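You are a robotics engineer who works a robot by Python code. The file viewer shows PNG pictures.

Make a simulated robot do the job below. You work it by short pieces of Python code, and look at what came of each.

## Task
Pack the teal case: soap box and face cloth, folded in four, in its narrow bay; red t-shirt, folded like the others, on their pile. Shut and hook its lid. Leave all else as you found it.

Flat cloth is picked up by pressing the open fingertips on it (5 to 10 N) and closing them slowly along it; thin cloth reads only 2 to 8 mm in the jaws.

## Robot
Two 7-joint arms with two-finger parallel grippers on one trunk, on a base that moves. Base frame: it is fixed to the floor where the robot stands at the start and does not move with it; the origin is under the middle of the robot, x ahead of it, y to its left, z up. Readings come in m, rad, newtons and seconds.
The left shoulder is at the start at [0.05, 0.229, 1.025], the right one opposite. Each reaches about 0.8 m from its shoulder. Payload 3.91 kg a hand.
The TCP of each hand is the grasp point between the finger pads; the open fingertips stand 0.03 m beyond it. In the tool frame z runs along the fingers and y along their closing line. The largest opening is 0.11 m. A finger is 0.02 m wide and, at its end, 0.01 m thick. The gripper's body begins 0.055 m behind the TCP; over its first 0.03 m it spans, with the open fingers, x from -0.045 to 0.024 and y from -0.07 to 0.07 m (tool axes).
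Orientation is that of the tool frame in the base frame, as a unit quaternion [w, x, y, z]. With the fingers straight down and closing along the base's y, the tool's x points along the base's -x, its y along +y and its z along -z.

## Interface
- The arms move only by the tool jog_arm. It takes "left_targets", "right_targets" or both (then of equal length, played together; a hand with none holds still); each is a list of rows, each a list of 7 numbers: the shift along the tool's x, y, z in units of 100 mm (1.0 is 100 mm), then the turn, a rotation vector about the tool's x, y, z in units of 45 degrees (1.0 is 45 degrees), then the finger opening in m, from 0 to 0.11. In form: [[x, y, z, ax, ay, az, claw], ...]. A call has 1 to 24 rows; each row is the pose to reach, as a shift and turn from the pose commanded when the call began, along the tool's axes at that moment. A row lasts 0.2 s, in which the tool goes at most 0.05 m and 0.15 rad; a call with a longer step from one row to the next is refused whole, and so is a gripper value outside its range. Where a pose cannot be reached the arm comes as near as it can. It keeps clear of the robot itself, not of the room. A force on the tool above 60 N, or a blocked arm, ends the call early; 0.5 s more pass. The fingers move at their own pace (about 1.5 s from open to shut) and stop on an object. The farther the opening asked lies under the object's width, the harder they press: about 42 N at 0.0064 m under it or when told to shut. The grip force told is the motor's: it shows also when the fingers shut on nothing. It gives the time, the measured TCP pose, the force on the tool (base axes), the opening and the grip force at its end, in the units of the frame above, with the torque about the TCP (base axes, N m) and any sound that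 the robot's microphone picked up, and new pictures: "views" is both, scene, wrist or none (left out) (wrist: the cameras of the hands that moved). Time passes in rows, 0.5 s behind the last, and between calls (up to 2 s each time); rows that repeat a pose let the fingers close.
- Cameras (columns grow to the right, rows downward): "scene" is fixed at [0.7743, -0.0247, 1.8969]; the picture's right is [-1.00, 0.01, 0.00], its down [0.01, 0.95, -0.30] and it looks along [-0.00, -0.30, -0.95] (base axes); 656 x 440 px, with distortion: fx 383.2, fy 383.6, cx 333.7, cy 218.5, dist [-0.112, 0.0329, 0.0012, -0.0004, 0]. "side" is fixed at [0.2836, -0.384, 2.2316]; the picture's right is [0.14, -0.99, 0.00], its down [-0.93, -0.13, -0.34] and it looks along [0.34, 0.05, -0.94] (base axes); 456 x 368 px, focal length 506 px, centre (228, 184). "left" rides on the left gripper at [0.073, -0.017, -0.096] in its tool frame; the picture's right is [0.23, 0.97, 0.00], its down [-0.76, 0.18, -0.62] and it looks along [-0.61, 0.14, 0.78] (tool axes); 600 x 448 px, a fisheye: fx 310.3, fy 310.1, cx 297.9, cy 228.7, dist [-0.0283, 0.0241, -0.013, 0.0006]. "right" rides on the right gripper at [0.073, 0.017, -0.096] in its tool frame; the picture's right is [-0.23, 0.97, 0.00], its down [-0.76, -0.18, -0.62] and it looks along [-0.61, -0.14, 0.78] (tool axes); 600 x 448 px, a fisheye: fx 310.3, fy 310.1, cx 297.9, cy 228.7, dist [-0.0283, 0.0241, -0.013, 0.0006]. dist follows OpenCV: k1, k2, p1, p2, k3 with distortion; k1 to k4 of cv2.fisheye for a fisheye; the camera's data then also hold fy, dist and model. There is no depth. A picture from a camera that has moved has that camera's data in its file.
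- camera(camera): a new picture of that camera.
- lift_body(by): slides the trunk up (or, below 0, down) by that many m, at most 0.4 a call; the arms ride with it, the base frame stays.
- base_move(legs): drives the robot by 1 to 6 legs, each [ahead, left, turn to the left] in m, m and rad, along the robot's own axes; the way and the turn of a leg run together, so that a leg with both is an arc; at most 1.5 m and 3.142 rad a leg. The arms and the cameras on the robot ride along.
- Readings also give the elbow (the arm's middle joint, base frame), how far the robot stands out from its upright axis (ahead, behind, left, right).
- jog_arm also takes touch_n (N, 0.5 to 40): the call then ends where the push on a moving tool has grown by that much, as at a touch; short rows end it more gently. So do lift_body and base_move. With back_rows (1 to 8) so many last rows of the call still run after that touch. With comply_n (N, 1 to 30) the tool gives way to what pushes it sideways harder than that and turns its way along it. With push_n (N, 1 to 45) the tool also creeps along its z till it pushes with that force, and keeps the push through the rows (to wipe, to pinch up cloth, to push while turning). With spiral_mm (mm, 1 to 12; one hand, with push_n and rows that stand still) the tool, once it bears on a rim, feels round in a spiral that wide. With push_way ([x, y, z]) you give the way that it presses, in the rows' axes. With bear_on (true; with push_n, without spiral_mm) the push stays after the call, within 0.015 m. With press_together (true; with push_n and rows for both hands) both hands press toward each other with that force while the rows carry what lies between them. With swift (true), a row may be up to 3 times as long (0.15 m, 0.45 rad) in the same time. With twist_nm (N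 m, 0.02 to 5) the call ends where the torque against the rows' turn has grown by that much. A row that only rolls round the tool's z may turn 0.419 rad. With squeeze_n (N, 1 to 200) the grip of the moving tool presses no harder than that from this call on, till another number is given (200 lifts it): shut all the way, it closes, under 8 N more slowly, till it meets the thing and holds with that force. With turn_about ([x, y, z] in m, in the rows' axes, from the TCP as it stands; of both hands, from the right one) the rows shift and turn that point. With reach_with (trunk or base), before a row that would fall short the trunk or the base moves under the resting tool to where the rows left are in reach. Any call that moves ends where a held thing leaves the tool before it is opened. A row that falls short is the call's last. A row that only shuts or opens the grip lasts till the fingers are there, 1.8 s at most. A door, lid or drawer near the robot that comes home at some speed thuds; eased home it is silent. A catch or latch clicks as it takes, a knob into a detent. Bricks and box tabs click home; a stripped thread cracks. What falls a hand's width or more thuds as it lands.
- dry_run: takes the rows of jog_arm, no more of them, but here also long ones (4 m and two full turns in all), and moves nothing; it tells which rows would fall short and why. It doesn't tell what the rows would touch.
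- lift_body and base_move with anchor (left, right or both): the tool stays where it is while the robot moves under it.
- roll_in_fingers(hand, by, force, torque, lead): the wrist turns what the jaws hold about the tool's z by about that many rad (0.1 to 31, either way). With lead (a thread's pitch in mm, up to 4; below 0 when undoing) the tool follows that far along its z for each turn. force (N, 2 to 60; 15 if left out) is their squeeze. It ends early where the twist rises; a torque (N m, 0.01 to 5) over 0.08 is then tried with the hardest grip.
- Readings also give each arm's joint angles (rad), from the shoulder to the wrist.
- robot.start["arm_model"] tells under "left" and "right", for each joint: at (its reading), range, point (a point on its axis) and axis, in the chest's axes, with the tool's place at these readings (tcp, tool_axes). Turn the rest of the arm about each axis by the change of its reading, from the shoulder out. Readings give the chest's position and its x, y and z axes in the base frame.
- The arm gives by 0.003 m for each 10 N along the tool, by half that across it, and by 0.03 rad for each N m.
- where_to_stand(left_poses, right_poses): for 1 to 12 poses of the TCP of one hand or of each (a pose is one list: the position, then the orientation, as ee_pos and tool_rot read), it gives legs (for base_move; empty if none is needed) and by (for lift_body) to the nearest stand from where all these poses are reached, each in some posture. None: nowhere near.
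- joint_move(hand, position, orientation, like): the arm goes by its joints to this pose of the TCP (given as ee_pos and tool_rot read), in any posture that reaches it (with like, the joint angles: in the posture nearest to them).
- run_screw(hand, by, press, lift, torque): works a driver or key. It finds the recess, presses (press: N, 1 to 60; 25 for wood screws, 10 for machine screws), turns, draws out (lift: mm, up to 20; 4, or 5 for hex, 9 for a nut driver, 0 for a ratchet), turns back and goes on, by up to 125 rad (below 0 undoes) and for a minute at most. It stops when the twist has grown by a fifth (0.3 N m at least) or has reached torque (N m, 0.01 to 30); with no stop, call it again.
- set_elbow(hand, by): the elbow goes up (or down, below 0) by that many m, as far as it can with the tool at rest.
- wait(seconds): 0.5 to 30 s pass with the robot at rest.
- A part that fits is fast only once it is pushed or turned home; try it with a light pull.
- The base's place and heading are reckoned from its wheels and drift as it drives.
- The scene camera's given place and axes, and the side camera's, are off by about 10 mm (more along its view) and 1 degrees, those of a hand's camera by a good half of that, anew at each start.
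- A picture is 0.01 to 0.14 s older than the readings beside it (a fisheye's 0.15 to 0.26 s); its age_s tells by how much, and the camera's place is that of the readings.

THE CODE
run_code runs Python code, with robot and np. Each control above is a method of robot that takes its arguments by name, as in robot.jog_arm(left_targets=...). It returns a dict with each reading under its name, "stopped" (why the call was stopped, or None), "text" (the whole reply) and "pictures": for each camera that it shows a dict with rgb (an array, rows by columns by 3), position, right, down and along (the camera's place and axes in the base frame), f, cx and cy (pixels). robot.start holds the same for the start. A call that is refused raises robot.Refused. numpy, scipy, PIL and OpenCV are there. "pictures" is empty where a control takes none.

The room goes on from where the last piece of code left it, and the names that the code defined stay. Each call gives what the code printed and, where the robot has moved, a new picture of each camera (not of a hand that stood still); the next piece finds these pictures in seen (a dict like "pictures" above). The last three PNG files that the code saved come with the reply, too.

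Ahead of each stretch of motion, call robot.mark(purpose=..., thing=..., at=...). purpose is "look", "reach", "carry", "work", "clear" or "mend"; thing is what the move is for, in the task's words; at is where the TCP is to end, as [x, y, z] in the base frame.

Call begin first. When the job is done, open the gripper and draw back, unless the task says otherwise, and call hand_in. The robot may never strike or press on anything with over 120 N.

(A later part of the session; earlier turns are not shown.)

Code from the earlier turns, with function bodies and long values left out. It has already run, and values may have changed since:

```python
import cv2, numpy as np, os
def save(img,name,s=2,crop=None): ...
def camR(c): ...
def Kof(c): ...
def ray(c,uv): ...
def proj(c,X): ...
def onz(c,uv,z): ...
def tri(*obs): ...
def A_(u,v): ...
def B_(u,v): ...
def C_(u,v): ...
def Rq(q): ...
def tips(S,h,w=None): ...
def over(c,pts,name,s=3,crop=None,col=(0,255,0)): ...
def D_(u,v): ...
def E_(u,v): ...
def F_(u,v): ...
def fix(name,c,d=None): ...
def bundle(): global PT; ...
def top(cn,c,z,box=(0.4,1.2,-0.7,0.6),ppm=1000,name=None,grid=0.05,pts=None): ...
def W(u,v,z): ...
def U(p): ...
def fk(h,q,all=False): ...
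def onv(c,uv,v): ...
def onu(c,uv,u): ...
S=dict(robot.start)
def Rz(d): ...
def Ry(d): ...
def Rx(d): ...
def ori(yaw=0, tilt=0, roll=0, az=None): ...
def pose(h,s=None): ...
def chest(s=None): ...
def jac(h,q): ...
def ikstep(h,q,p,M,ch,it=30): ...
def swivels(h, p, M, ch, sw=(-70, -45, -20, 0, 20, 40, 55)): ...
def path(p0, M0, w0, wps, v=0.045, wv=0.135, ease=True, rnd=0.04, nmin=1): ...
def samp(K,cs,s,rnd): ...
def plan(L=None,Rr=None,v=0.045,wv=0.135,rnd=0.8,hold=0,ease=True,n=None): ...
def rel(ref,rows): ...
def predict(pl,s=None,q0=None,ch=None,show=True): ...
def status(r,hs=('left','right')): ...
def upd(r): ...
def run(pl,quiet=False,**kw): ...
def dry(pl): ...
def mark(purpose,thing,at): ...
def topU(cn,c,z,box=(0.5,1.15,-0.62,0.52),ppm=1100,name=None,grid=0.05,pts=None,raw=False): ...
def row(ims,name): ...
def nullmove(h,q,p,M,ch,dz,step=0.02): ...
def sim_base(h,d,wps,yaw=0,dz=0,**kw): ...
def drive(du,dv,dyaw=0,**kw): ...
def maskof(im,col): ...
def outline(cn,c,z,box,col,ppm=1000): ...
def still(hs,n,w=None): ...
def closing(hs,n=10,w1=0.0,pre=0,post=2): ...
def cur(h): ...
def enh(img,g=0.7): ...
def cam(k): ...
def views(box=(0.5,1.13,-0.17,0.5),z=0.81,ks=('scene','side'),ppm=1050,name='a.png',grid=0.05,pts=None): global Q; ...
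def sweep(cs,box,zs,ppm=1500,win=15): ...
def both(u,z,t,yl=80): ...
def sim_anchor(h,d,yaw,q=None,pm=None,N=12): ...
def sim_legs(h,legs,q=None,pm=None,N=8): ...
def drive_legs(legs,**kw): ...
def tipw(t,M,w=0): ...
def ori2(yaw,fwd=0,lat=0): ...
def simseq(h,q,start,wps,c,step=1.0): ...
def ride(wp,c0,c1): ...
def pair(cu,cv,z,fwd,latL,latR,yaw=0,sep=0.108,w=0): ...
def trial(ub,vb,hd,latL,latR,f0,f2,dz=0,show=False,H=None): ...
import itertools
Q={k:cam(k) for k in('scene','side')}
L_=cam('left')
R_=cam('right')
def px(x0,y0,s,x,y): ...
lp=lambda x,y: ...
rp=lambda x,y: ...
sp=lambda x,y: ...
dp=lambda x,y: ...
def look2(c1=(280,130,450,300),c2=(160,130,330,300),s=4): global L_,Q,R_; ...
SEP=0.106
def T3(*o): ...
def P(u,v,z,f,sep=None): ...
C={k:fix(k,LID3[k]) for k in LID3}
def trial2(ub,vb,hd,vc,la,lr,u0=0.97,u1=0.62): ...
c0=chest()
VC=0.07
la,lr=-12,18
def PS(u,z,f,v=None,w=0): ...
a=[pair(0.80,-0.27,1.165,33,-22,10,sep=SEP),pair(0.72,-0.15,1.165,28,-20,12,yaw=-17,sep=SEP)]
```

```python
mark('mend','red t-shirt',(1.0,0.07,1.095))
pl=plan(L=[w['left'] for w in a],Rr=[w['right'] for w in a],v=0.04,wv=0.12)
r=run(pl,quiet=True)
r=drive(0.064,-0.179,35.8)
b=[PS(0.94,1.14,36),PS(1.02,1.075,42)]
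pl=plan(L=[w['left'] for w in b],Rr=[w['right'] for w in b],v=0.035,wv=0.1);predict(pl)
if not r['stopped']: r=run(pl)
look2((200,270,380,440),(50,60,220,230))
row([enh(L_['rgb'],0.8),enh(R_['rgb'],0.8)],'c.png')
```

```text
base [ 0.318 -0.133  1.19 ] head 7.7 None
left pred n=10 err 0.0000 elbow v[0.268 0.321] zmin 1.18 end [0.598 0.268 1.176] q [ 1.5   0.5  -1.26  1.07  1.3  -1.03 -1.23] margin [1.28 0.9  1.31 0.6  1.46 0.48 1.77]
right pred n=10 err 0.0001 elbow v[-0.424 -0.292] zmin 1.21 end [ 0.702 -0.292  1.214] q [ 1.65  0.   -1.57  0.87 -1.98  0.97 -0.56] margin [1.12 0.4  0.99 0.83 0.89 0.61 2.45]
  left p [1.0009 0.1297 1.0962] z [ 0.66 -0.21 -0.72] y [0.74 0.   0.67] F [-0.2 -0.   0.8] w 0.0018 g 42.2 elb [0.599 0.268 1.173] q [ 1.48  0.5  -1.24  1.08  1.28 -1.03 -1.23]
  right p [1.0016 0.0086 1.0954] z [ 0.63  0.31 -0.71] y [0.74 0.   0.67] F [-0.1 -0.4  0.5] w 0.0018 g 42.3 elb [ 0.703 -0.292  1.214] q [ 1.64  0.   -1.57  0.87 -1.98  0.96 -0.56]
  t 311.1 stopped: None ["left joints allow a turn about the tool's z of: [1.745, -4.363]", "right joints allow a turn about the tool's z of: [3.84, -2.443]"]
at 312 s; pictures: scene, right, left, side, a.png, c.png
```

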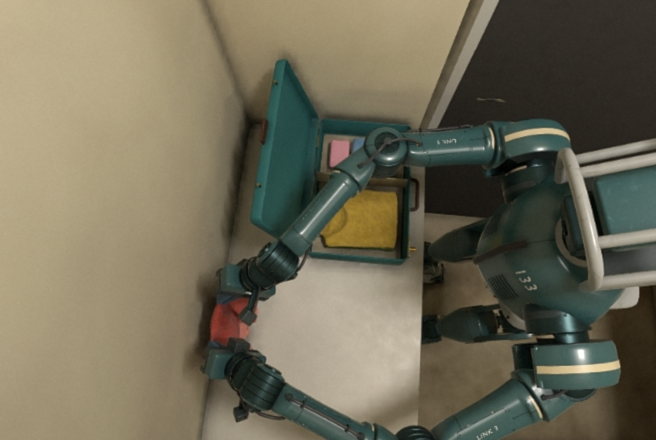

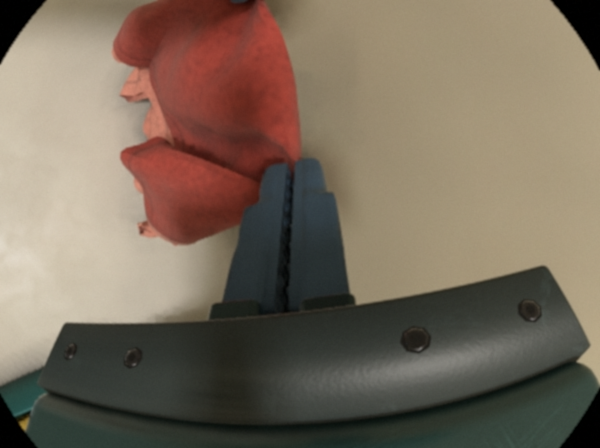

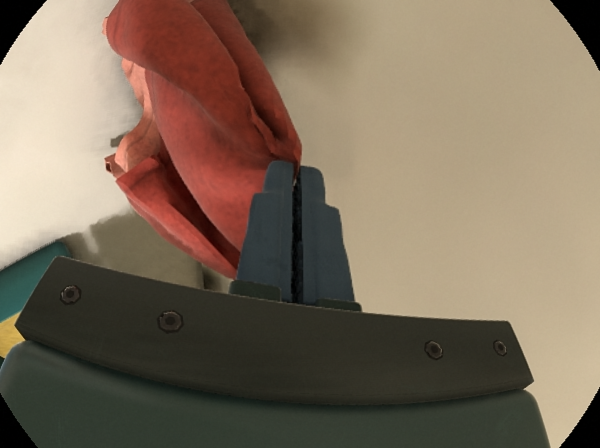

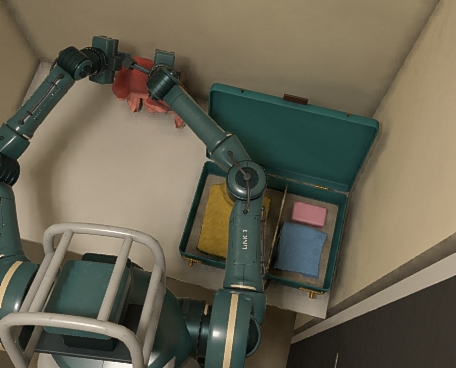

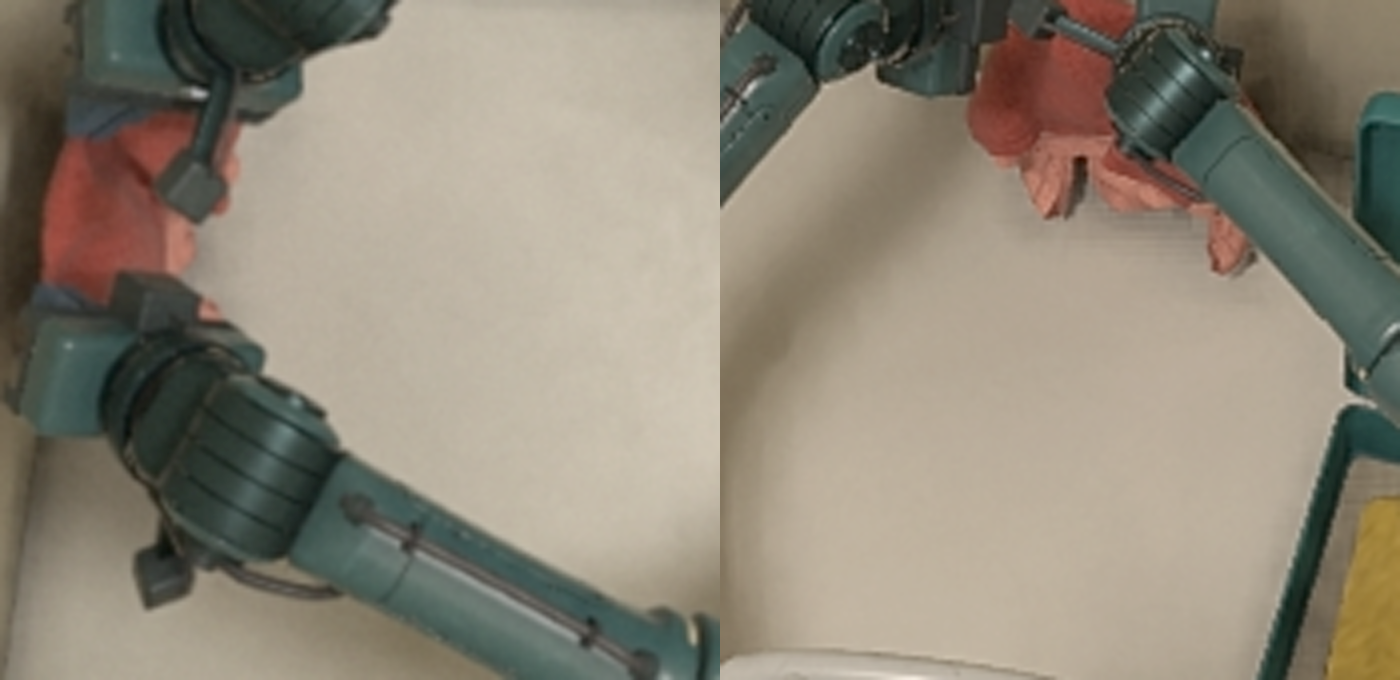

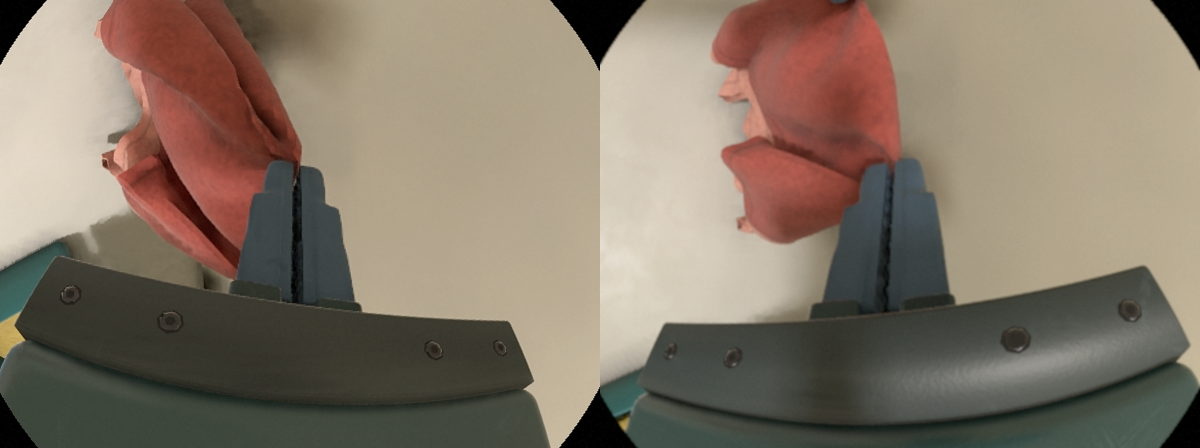

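```python
C={'left':fix('left',L_),'right':fix('right',R_),'scene':fix('scene',Q['scene']),'side':fix('side',Q['side'])}
save(enh(Q['side']['rgb'],0.75),'b.png',10,(105,60,200,140))
row([cv2.resize(enh(L_['rgb'],0.7)[:230,70:270],None,fx=4,fy=4,interpolation=cv2.INTER_CUBIC),cv2.resize(enh(R_['rgb'],0.8)[20:250,70:270],None,fx=4,fy=4,interpolation=cv2.INTER_CUBIC)],'c.png')
print('cuffL',T3(('side',(132,114)),('right',(120,96))))
print('cuffR',T3(('side',(177,128)),('right',(140,230)),('left',(106,165))))
print('mid',T3(('side',(150,111)),('right',(145,130))))
```

```text
cuffL (array([0.992, 0.128, 0.81 ]), array([0., 0.]))
cuffR (array([ 0.97 , -0.028,  0.828]), array([0.002, 0.002, 0.004]))
mid (array([1.014, 0.077, 0.814]), array([0.002, 0.002]))
at 312 s; pictures: b.png, c.png
```

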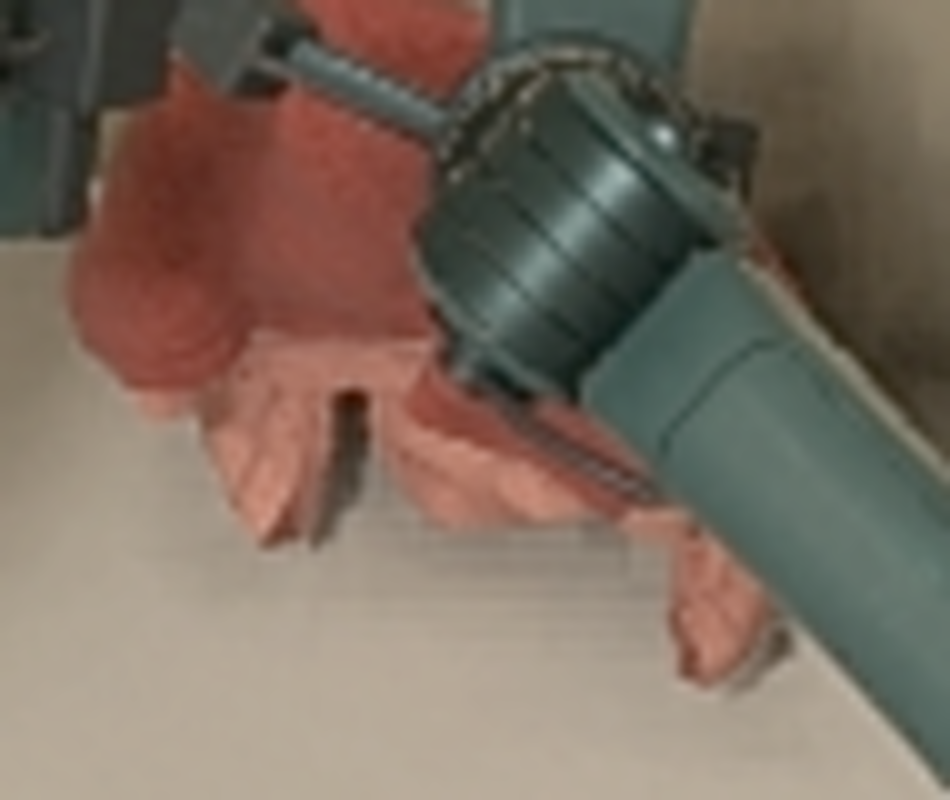

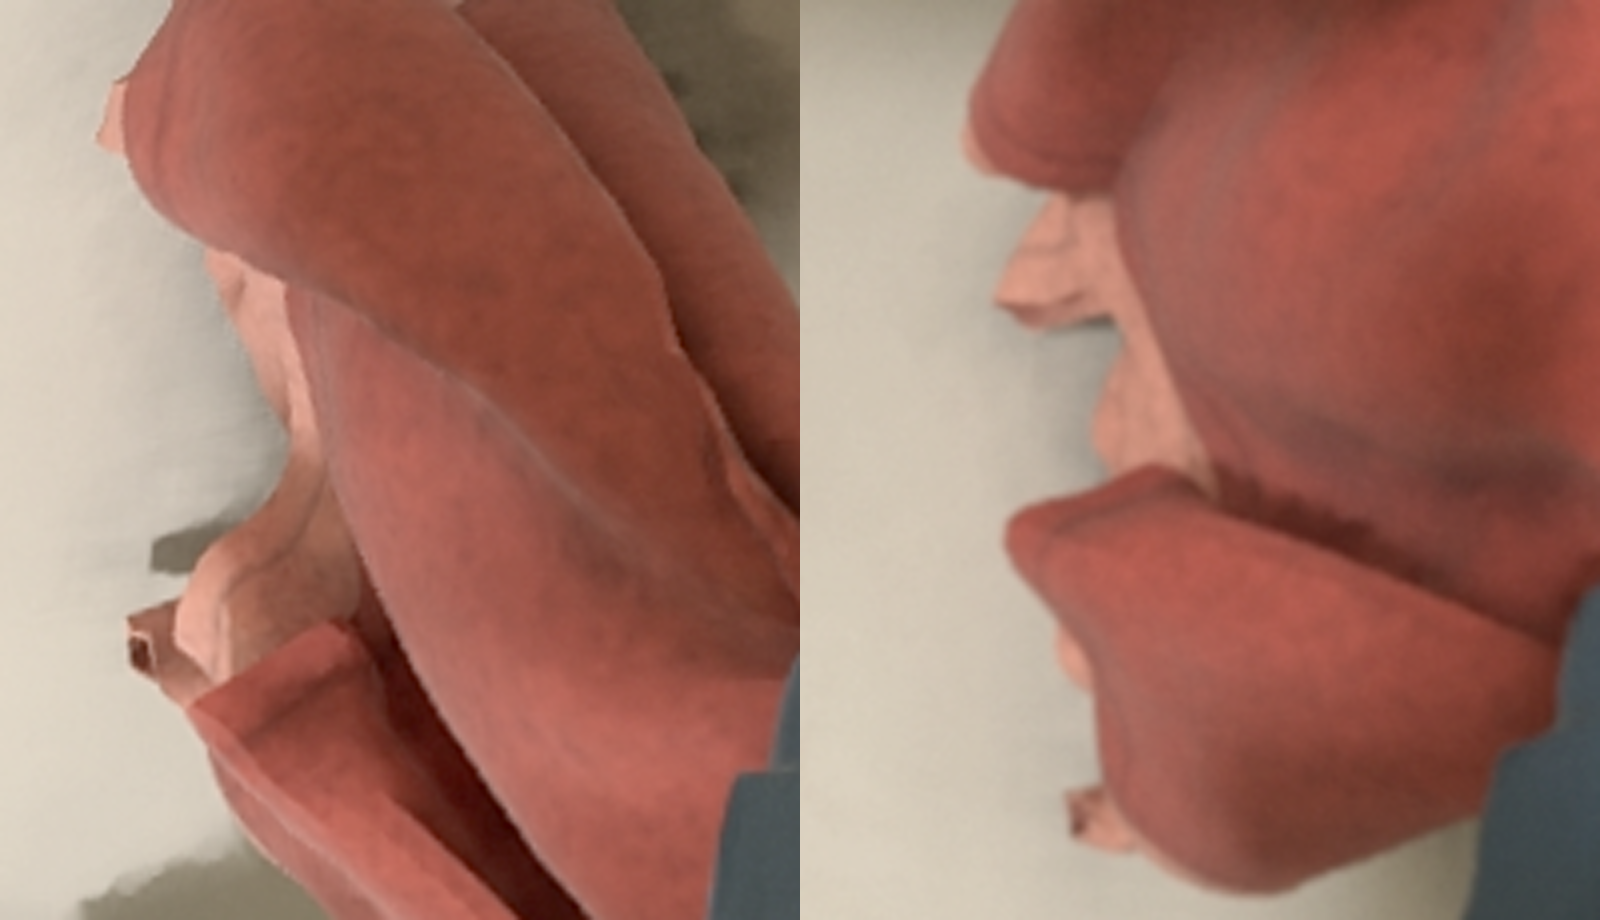

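```python
rows=[PS(0.915,1.035,38),PS(0.83,0.982,34),PS(0.785,0.95,31),PS(0.762,0.932,30),PS(0.755,0.927,30)]
pl={h:[w[h] for w in rows] for h in('left','right')};predict(pl)
mark('mend','red t-shirt',(0.74,0.07,0.953))
r=run(pl,swift=True)
look2((230,260,410,430),(40,80,210,250))
row([enh(L_['rgb'],0.8),enh(R_['rgb'],0.8)],'c.png')
```

```text
left pred n=5 err 0.0001 elbow v[0.336 0.387] zmin 1.13 end [0.442 0.387 1.132] q [ 1.15  1.12 -1.36  2.15  1.04 -1.03 -0.66] margin [1.58 1.19 1.2  0.37 1.65 0.91 2.06]
right pred n=5 err 0.0001 elbow v[-0.350 -0.341] zmin 1.16 end [ 0.708 -0.342  1.159] q [ 1.48  0.16 -1.75  1.84 -2.31  1.26  0.32] margin [1.33 0.56 0.82 0.68 0.55 0.75 2.68]
  left p [0.741  0.129  0.9522] z [ 0.49 -0.21 -0.85] y [0.87 0.   0.5 ] F [ 0.1 -0.1  0.7] w 0.0018 g 41.6 elb [0.443 0.386 1.131] q [ 1.15  1.12 -1.36  2.14  1.04 -1.04 -0.66]
  right p [0.7414 0.0078 0.9509] z [ 0.48  0.31 -0.82] y [0.86 0.   0.5 ] F [ 0.3 -0.5  0.8] w 0.0018 g 42.3 elb [ 0.707 -0.342  1.154] q [ 1.47  0.16 -1.74  1.84 -2.32  1.27  0.31]
  t 314.5 stopped: None ["left joints allow a turn about the tool's z of: [2.443, -4.712]", "right joints allow a turn about the tool's z of: [3.316, -3.84]"]
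at 315 s; pictures: scene, right, left, side, a.png, c.png
```

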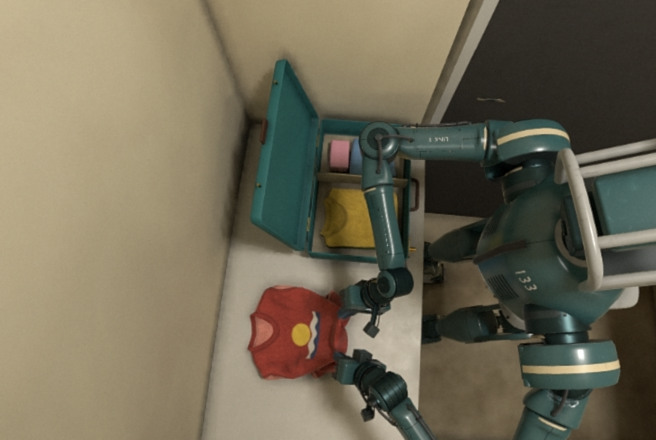

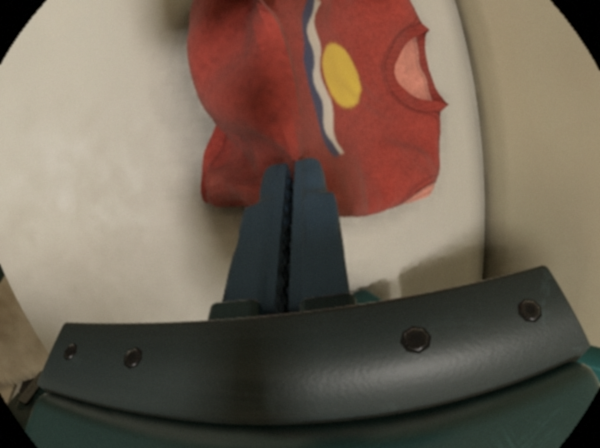

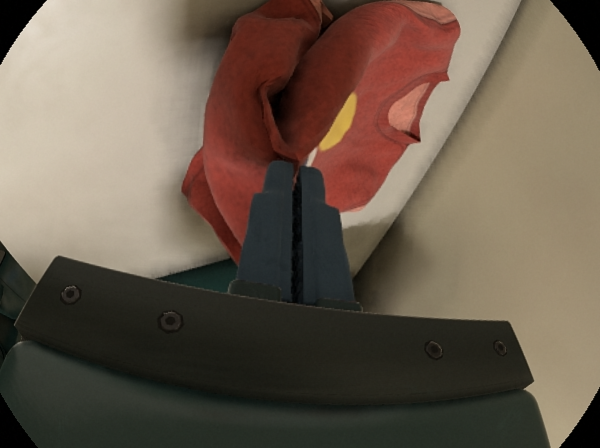

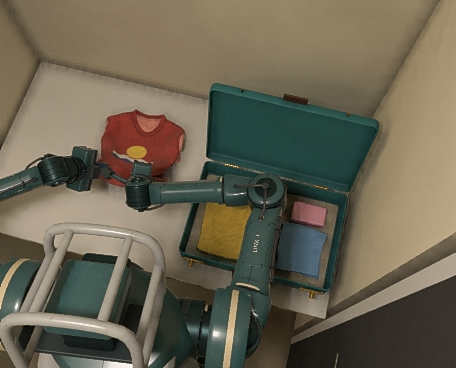

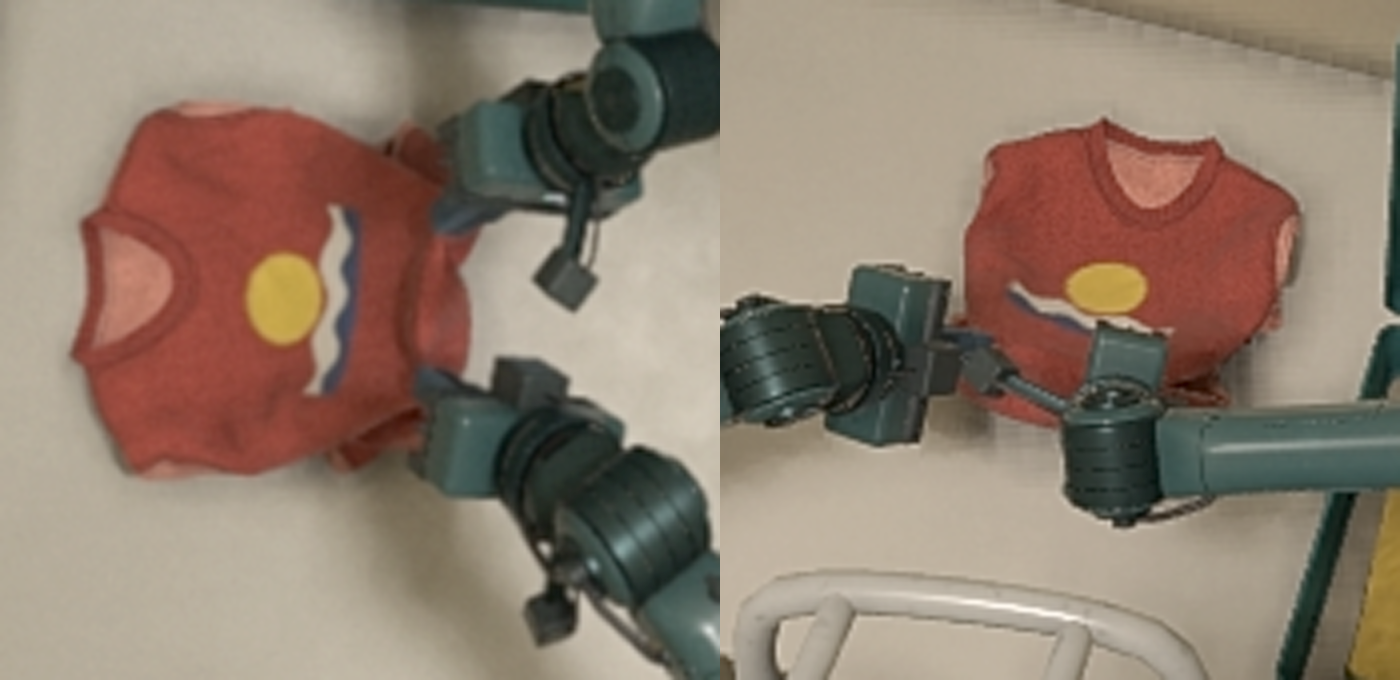

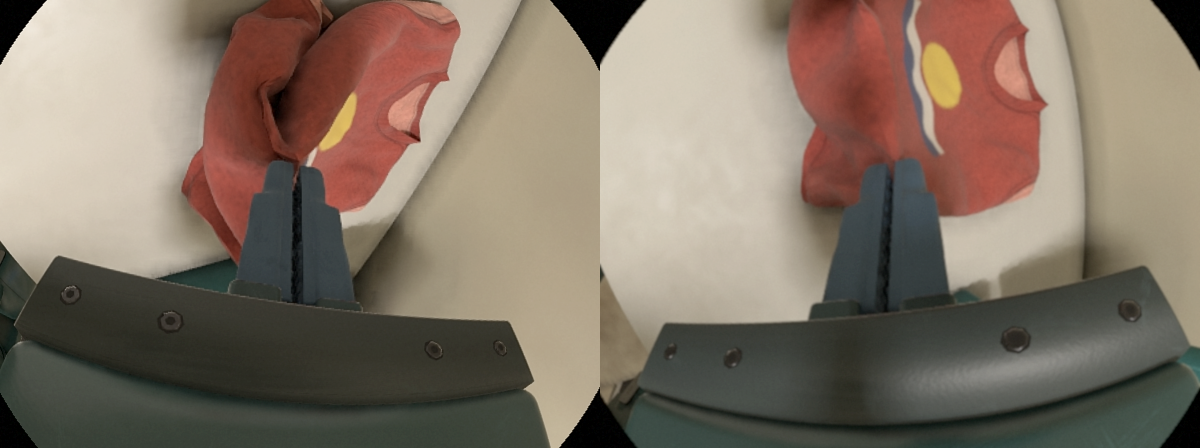

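```python
views((0.62,1.1,-0.15,0.28),0.81,ppm=1500)
row([cv2.resize(enh(L_['rgb'],0.7)[:280,160:480],None,fx=2.4,fy=2.4,interpolation=cv2.INTER_CUBIC),cv2.resize(enh(R_['rgb'],0.8)[:280,160:480],None,fx=2.4,fy=2.4,interpolation=cv2.INTER_CUBIC)],'c.png')
import os;print([f for f in os.listdir('.')][:20])
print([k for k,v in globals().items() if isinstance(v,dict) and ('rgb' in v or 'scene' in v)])
```

```text
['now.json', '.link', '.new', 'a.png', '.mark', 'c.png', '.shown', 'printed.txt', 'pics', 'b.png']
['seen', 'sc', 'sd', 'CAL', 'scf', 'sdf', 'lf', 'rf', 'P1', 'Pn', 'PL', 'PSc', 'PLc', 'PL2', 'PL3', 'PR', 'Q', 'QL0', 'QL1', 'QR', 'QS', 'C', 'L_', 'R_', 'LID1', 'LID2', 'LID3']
at 315 s; pictures: a.png, c.png
```

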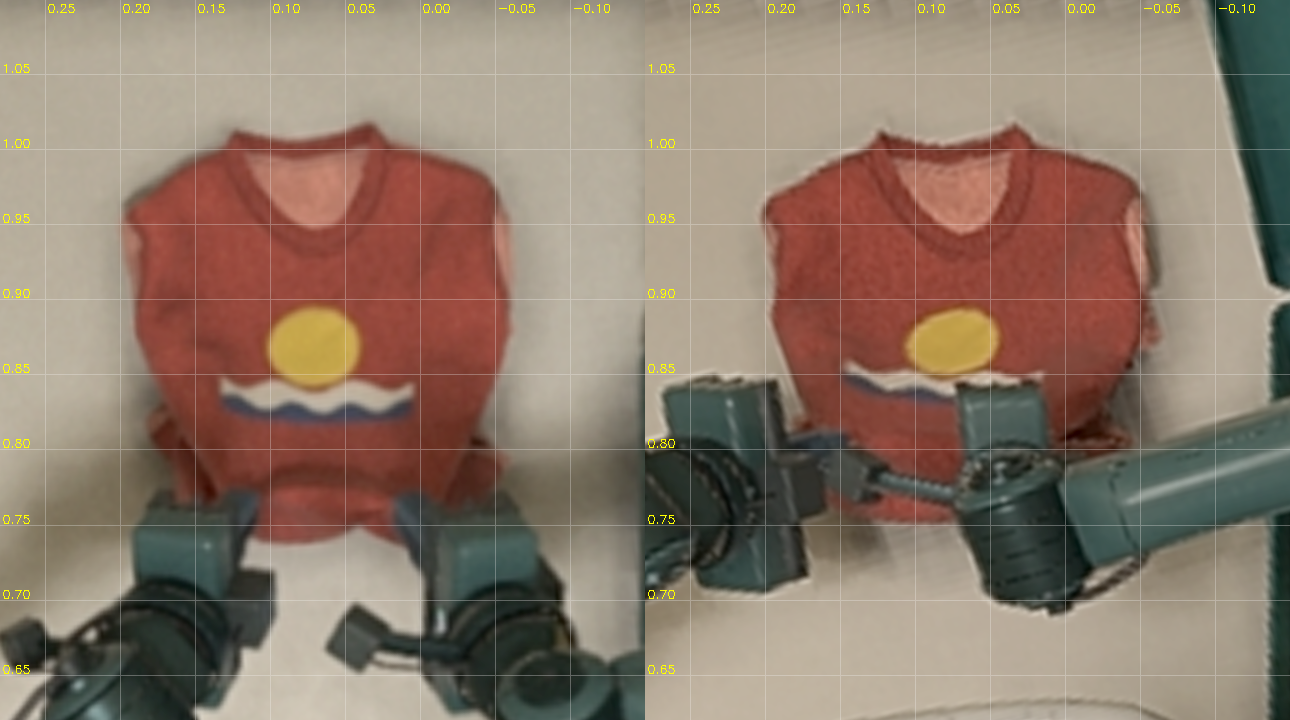

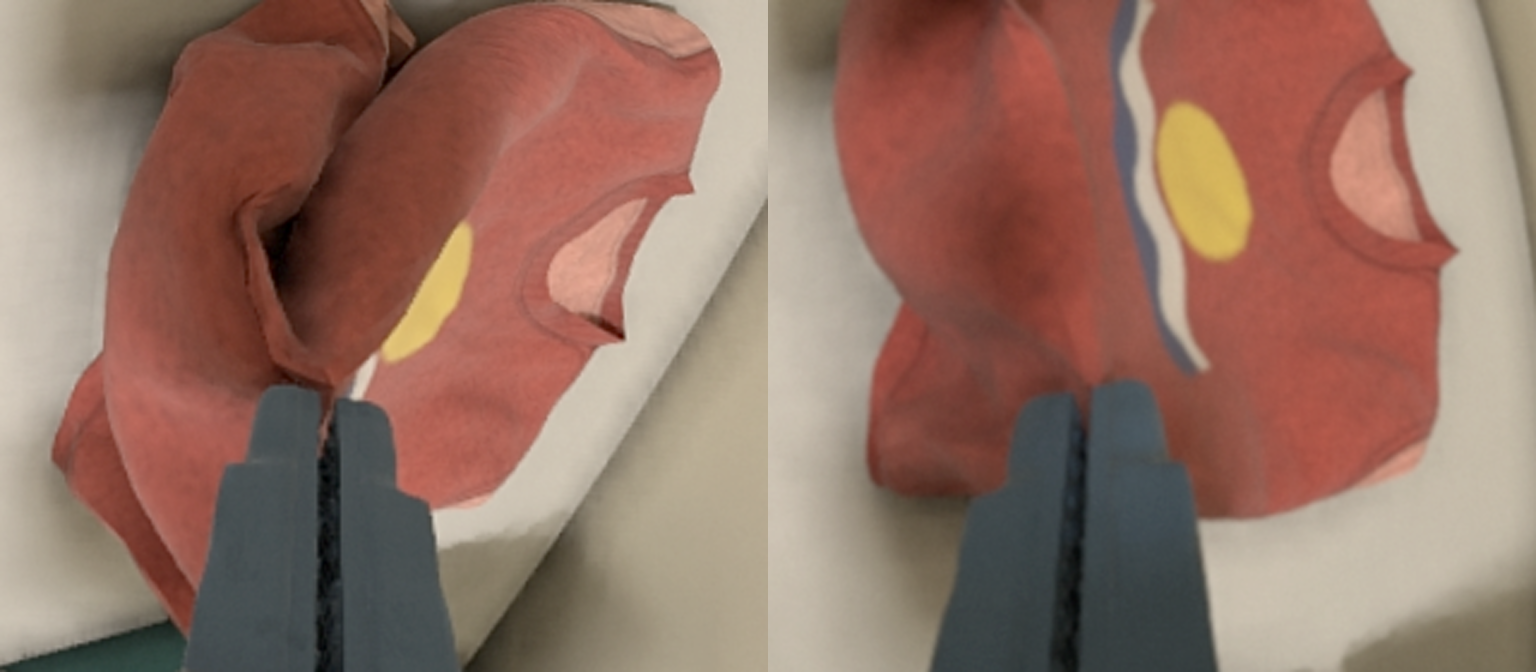

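```python
wp=[PS(0.705,0.89,27),PS(0.67,0.84,22)]
pl=plan(L=[w['left'] for w in wp],Rr=[w['right'] for w in wp],v=0.03);predict(pl)
mark('mend','red t-shirt',(0.66,0.07,0.867))
r=run(pl,quiet=True)
pL,ML,_=cur('left');pR,MR,_=cur('right')
p0=still(['left','right'],2,w=0.022)
pl=plan(L=[(pL-0.03*ML[:,2],ML,0.03),tipw((0.76,0.17,0.93),ori(-45,15,az=0),0.036)],Rr=[(pR-0.03*MR[:,2],MR,0.03),tipw((0.76,-0.02,0.93),ori(-45,15,az=0),0.036)],v=0.04)
predict(pl)
```

```text
left pred n=5 err 0.0000 elbow v[0.389 0.395] zmin 1.12 end [0.406 0.394 1.117] q [ 0.96  1.2  -1.48  2.24  0.88 -0.95 -0.57] margin [1.84 1.36 1.09 0.26 1.84 0.98 2.36]
right pred n=5 err 0.0000 elbow v[-0.340 -0.327] zmin 1.10 end [ 0.694 -0.327  1.097] q [ 1.28  0.1  -1.84  1.88 -2.43  1.27  0.48] margin [1.52 0.5  0.72 0.61 0.43 0.71 2.52]
left pred n=8 err 0.0000 elbow v[0.371 0.399] zmin 1.13 end [0.479 0.371 1.133] q [ 1.23  0.99 -1.31  1.95  1.2  -1.43  0.02] margin [1.74 1.32 1.08 0.22 1.66 0.57 2.42]
right pred n=8 err 0.0000 elbow v[-0.333 -0.313] zmin 1.11 end [ 0.706 -0.313  1.207] q [ 1.64  0.07 -1.8   1.6  -1.77  1.38 -0.65] margin [1.32 0.47 0.73 0.57 0.46 0.63 2.35]
at 316 s; pictures: scene, right, left, side
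```

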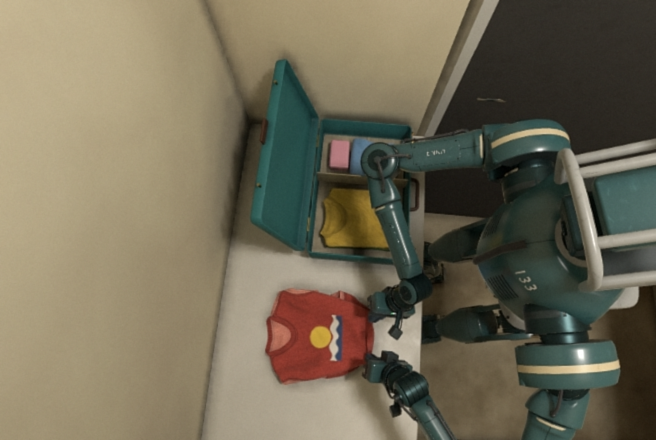

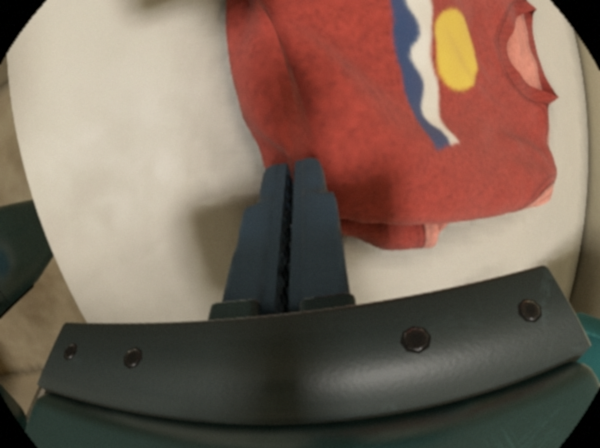

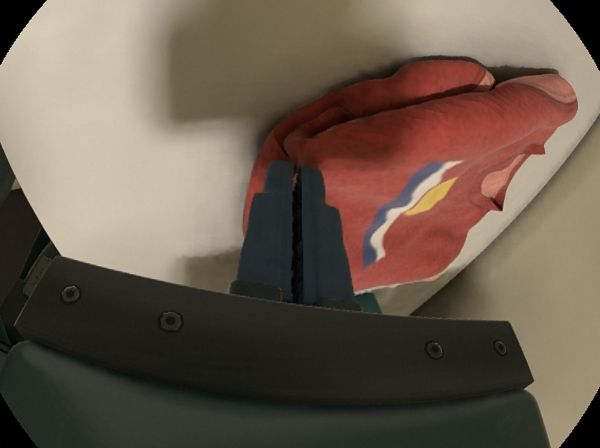

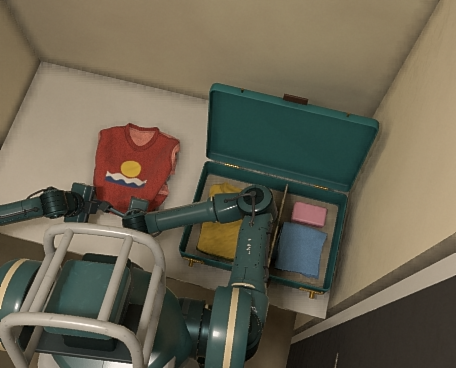

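```python
views((0.6,1.05,-0.12,0.28),0.81,ppm=1600,grid=0.02)
```

```text
at 318 s; pictures: a.png
```

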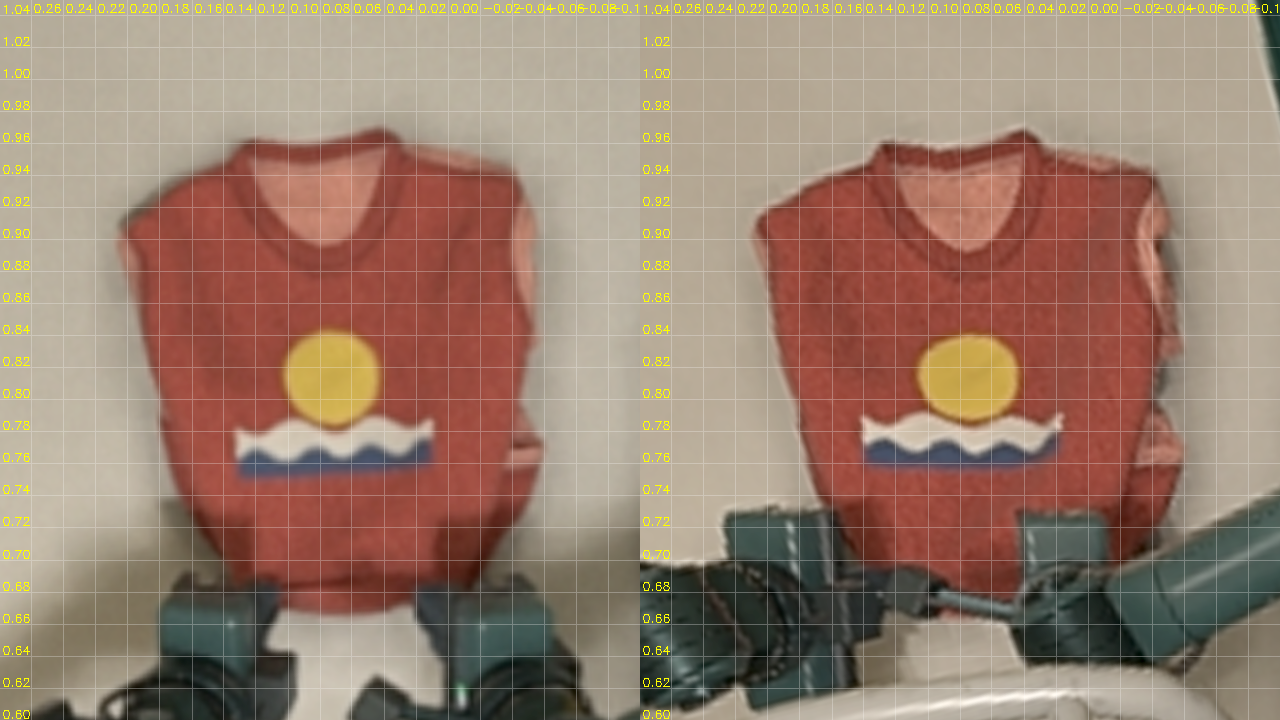

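```python
pL,ML,_=cur('left');pR,MR,_=cur('right')
MLa=ori(0,15);MRa=ori(22,18)
L=[(pL-0.03*ML[:,2],ML,0.03),tipw((0.75,0.18,0.92),ori(-50,15,az=0),0.036),tipw((0.895,0.175,0.875),MLa,0.036),tipw((0.906,0.175,0.84),MLa,0.036)]
Rr=[(pR-0.03*MR[:,2],MR,0.03),tipw((0.76,-0.03,0.92),ori(-40,15,az=10),0.036),tipw((0.915,-0.026,0.875),MRa,0.036),tipw((0.927,-0.021,0.84),MRa,0.036)]
pl=plan(L=L,Rr=Rr,v=0.045);q=predict(pl)
c0=chest();c2=(c0[0]+[-0.12,0,0],c0[1])
def SH(u,z,f,v=0.10,yl=0,yr=0,sep=0.195): return {'left':tipw((u,v+sep/2,z),ori(yl,f,az=0)),'right':tipw((u,v-sep/2,z),ori(yr,f,az=yr))}
b=[SH(0.88,1.0,20,0.085,0,18),SH(0.90,1.20,35,0.1,0,12),SH(1.0,1.25,45,0.1,0,12),SH(0.88,1.17,35,0.1,0,10),SH(0.76,1.03,25,0.1,0,8)]
d=[SH(0.59,0.89,15,0.1,0,8),SH(0.565,0.82,15,0.1,0,8)]
for h in('left','right'):
    q1,E3,e3,m3=simseq(h,q[h],pl[h][-1],[w[h] for w in b],c0)
    q1,E4,e4,m4=simseq(h,q1,ride(b[-1][h],c0,c2),[w[h] for w in d],c2)
    print(h,'err',round(max(e3,e4),4),'elb',E3[:,1].min().round(3),E3[:,1].max().round(3),E4[:,1].min().round(3),E4[:,1].max().round(3),m3.round(2),m4.round(2))
```

```text
left pred n=18 err 0.0000 elbow v[0.280 0.400] zmin 1.09 end [0.569 0.28  1.086] q [ 1.16  0.55 -1.29  1.14  1.12 -1.24  0.44] margin [1.76 0.96 1.08 0.22 1.67 0.62 2.42]
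right pred n=18 err 0.0000 elbow v[-0.338 -0.279] zmin 1.11 end [ 0.696 -0.279  1.141] q [ 1.43 -0.05 -1.88  0.83 -1.68  1.01 -2.42] margin [1.33 0.35 0.68 0.56 0.46 0.71 0.59]
left err 0.0001 elb 0.28 0.389 0.391 0.392 [1.25 0.94 1.3  0.44 1.6  0.41 2.24] [1.75 1.39 1.22 0.41 1.63 0.55 2.15]
right err 0.0001 elb -0.315 -0.27 -0.299 -0.263 [0.92 0.31 0.69 0.75 1.18 0.63 0.7 ] [1.11 0.3  0.51 0.82 0.95 0.68 1.56]
at 318 s; pictures: none, as the robot has not moved
```

```python
mark('mend','red t-shirt',(0.91,0.077,0.868))
p0=still(['left','right'],2,w=0.022)
r=run({h:p0[h]+pl[h] for h in pl})
L_=cam('left');R_=cam('right')
row([enh(topU('left',L_,0.812,(0.83,1.0,0.09,0.26),3800,grid=0.02),0.8),enh(topU('right',R_,0.812,(0.83,1.0,-0.10,0.07),3800,grid=0.02),0.8)],'a.png')
row([enh(L_['rgb'],0.8),enh(R_['rgb'],0.8)],'c.png')
```

```text
left p [0.899  0.175  0.8685] z [ 0.26  0.   -0.97] y [-0.  1.  0.] F [-0.5 -0.3  0.5] w 0.0343 g 0.1 elb [0.57  0.279 1.087] q [ 1.17  0.55 -1.3   1.14  1.12 -1.24  0.44]
  right p [ 0.9189 -0.0239  0.8682] z [ 0.29  0.12 -0.95] y [-0.38  0.93 -0.  ] F [-0.2  0.2  0.6] w 0.0343 g 0.1 elb [ 0.696 -0.279  1.138] q [ 1.42 -0.05 -1.86  0.83 -1.71  1.02 -2.42]
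  t 322.9 stopped: None ["left joints allow a turn about the tool's z of: [3.491, -3.491]", "right joints allow a turn about the tool's z of: [5.411, -0.524]"]
at 323 s; pictures: scene, right, left, side, a.png, c.png
```

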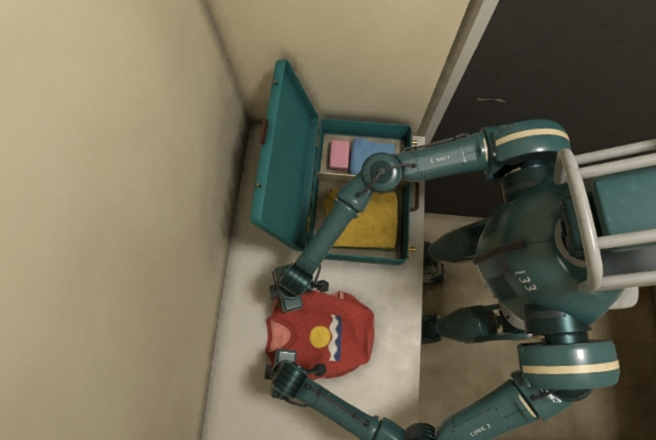

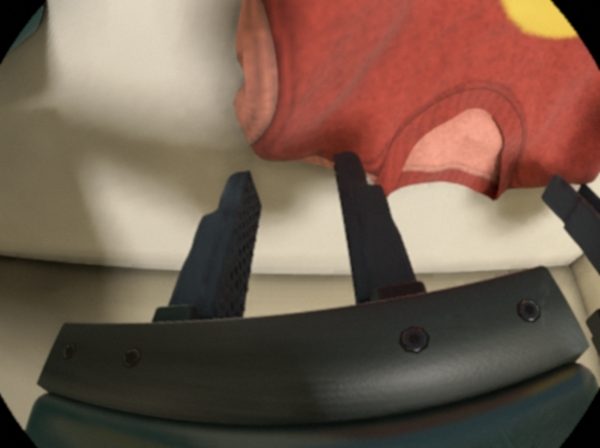

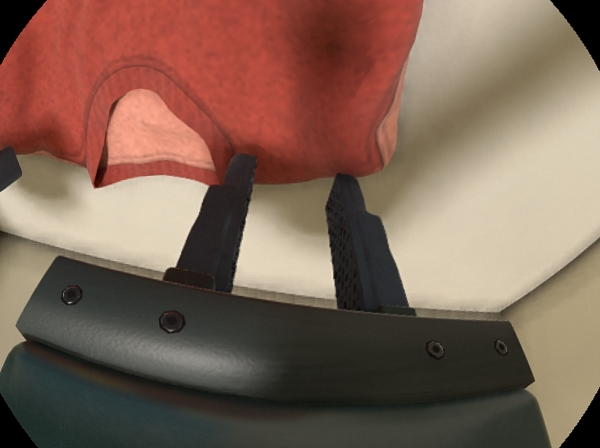

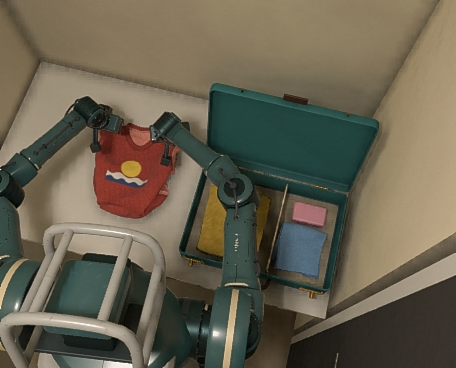

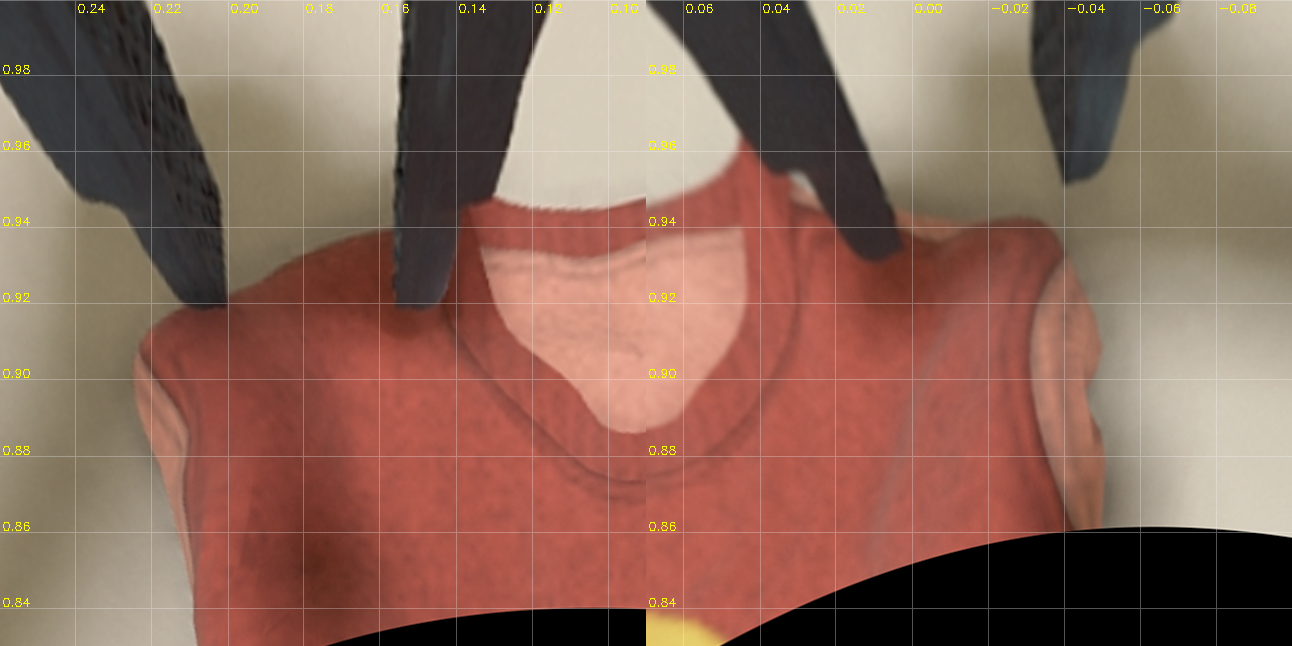

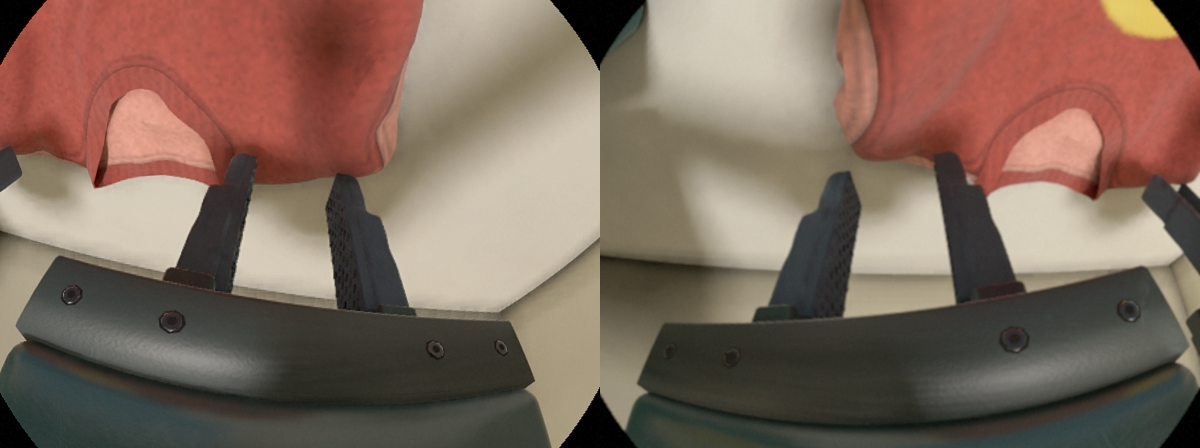

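```python
hs=['left','right']
pl=plan(L=[tipw((0.903,0.179,0.815),MLa,0.036)],Rr=[tipw((0.919,-0.011,0.815),MRa,0.036)],v=0.015)
r=run(pl,quiet=True)
r=run(still(hs,5),push_n=4)
r=run(closing(hs,n=2,post=0),push_n=4)
wp=[SH(0.895,0.90,18,0.086,0,20,sep=0.19)]
pl=plan(L=[w['left'] for w in wp],Rr=[w['right'] for w in wp],v=0.025)
r=run(pl)
look2((230,260,410,430),(40,80,210,250))
row([enh(L_['rgb'],0.8),enh(R_['rgb'],0.8)],'c.png')
```

```text
left p [0.8967 0.1792 0.8401] z [ 0.26  0.   -0.97] y [-0.  1.  0.] F [-0.2 -0.2  1.4] w 0.0343 g 0.1 elb [0.568 0.275 1.074] q [ 1.12  0.54 -1.3   1.09  1.1  -1.18  0.43]
  right p [ 0.9119 -0.0135  0.8388] z [ 0.29  0.12 -0.95] y [-0.38  0.93 -0.  ] F [ 0.  -0.3  0.9] w 0.0343 g 0.1 elb [ 0.688 -0.264  1.12 ] q [ 1.36 -0.1  -1.88  0.75 -1.73  0.97 -2.42]
  t 325.5 stopped: None ["left joints allow a turn about the tool's z of: [3.491, -3.491]", "right joints allow a turn about the tool's z of: [5.411, -0.524]"]
  left p [0.8974 0.178  0.8384] z [ 0.26 -0.   -0.96] y [ 0.  1. -0.] F [-0.  -0.7  3.4] w 0.0035 g 41.5 elb [0.568 0.274 1.073] q [ 1.12  0.54 -1.3   1.09  1.1  -1.18  0.42]
  right p [ 0.9145 -0.0126  0.8336] z [ 0.29  0.12 -0.95] y [-0.37  0.93  0.  ] F [-0.8 -0.1  4.7] w 0.0033 g 42.8 elb [ 0.685 -0.258  1.115] q [ 1.34 -0.12 -1.87  0.7  -1.72  0.96 -2.45]
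  t 331.8 stopped: None ["left joints allow a turn about the tool's z of: [3.491, -3.491]", "right joints allow a turn about the tool's z of: [5.585, -0.524]"]
  left p [0.8863 0.1813 0.9284] z [ 0.3  -0.   -0.95] y [-0.  1. -0.] F [-0.2 -1.2  0.3] w 0.0035 g 41.6 elb [0.556 0.305 1.104] q [ 1.21  0.65 -1.23  1.33  1.12 -1.34  0.5 ]
  right p [ 0.8863 -0.0127  0.9301] z [ 0.29  0.1  -0.95] y [-0.34  0.94 -0.  ] F [0.  0.7 0.2] w 0.0033 g 42.5 elb [ 0.704 -0.295  1.18 ] q [ 1.56  0.01 -1.84  1.07 -1.71  1.13 -2.22]
  t 333.4 stopped: None ["left joints allow a turn about the tool's z of: [3.491, -2.618]", "right joints allow a turn about the tool's z of: [5.236, -0.698]"]
at 334 s; pictures: scene, right, left, side, a.png, c.png
```

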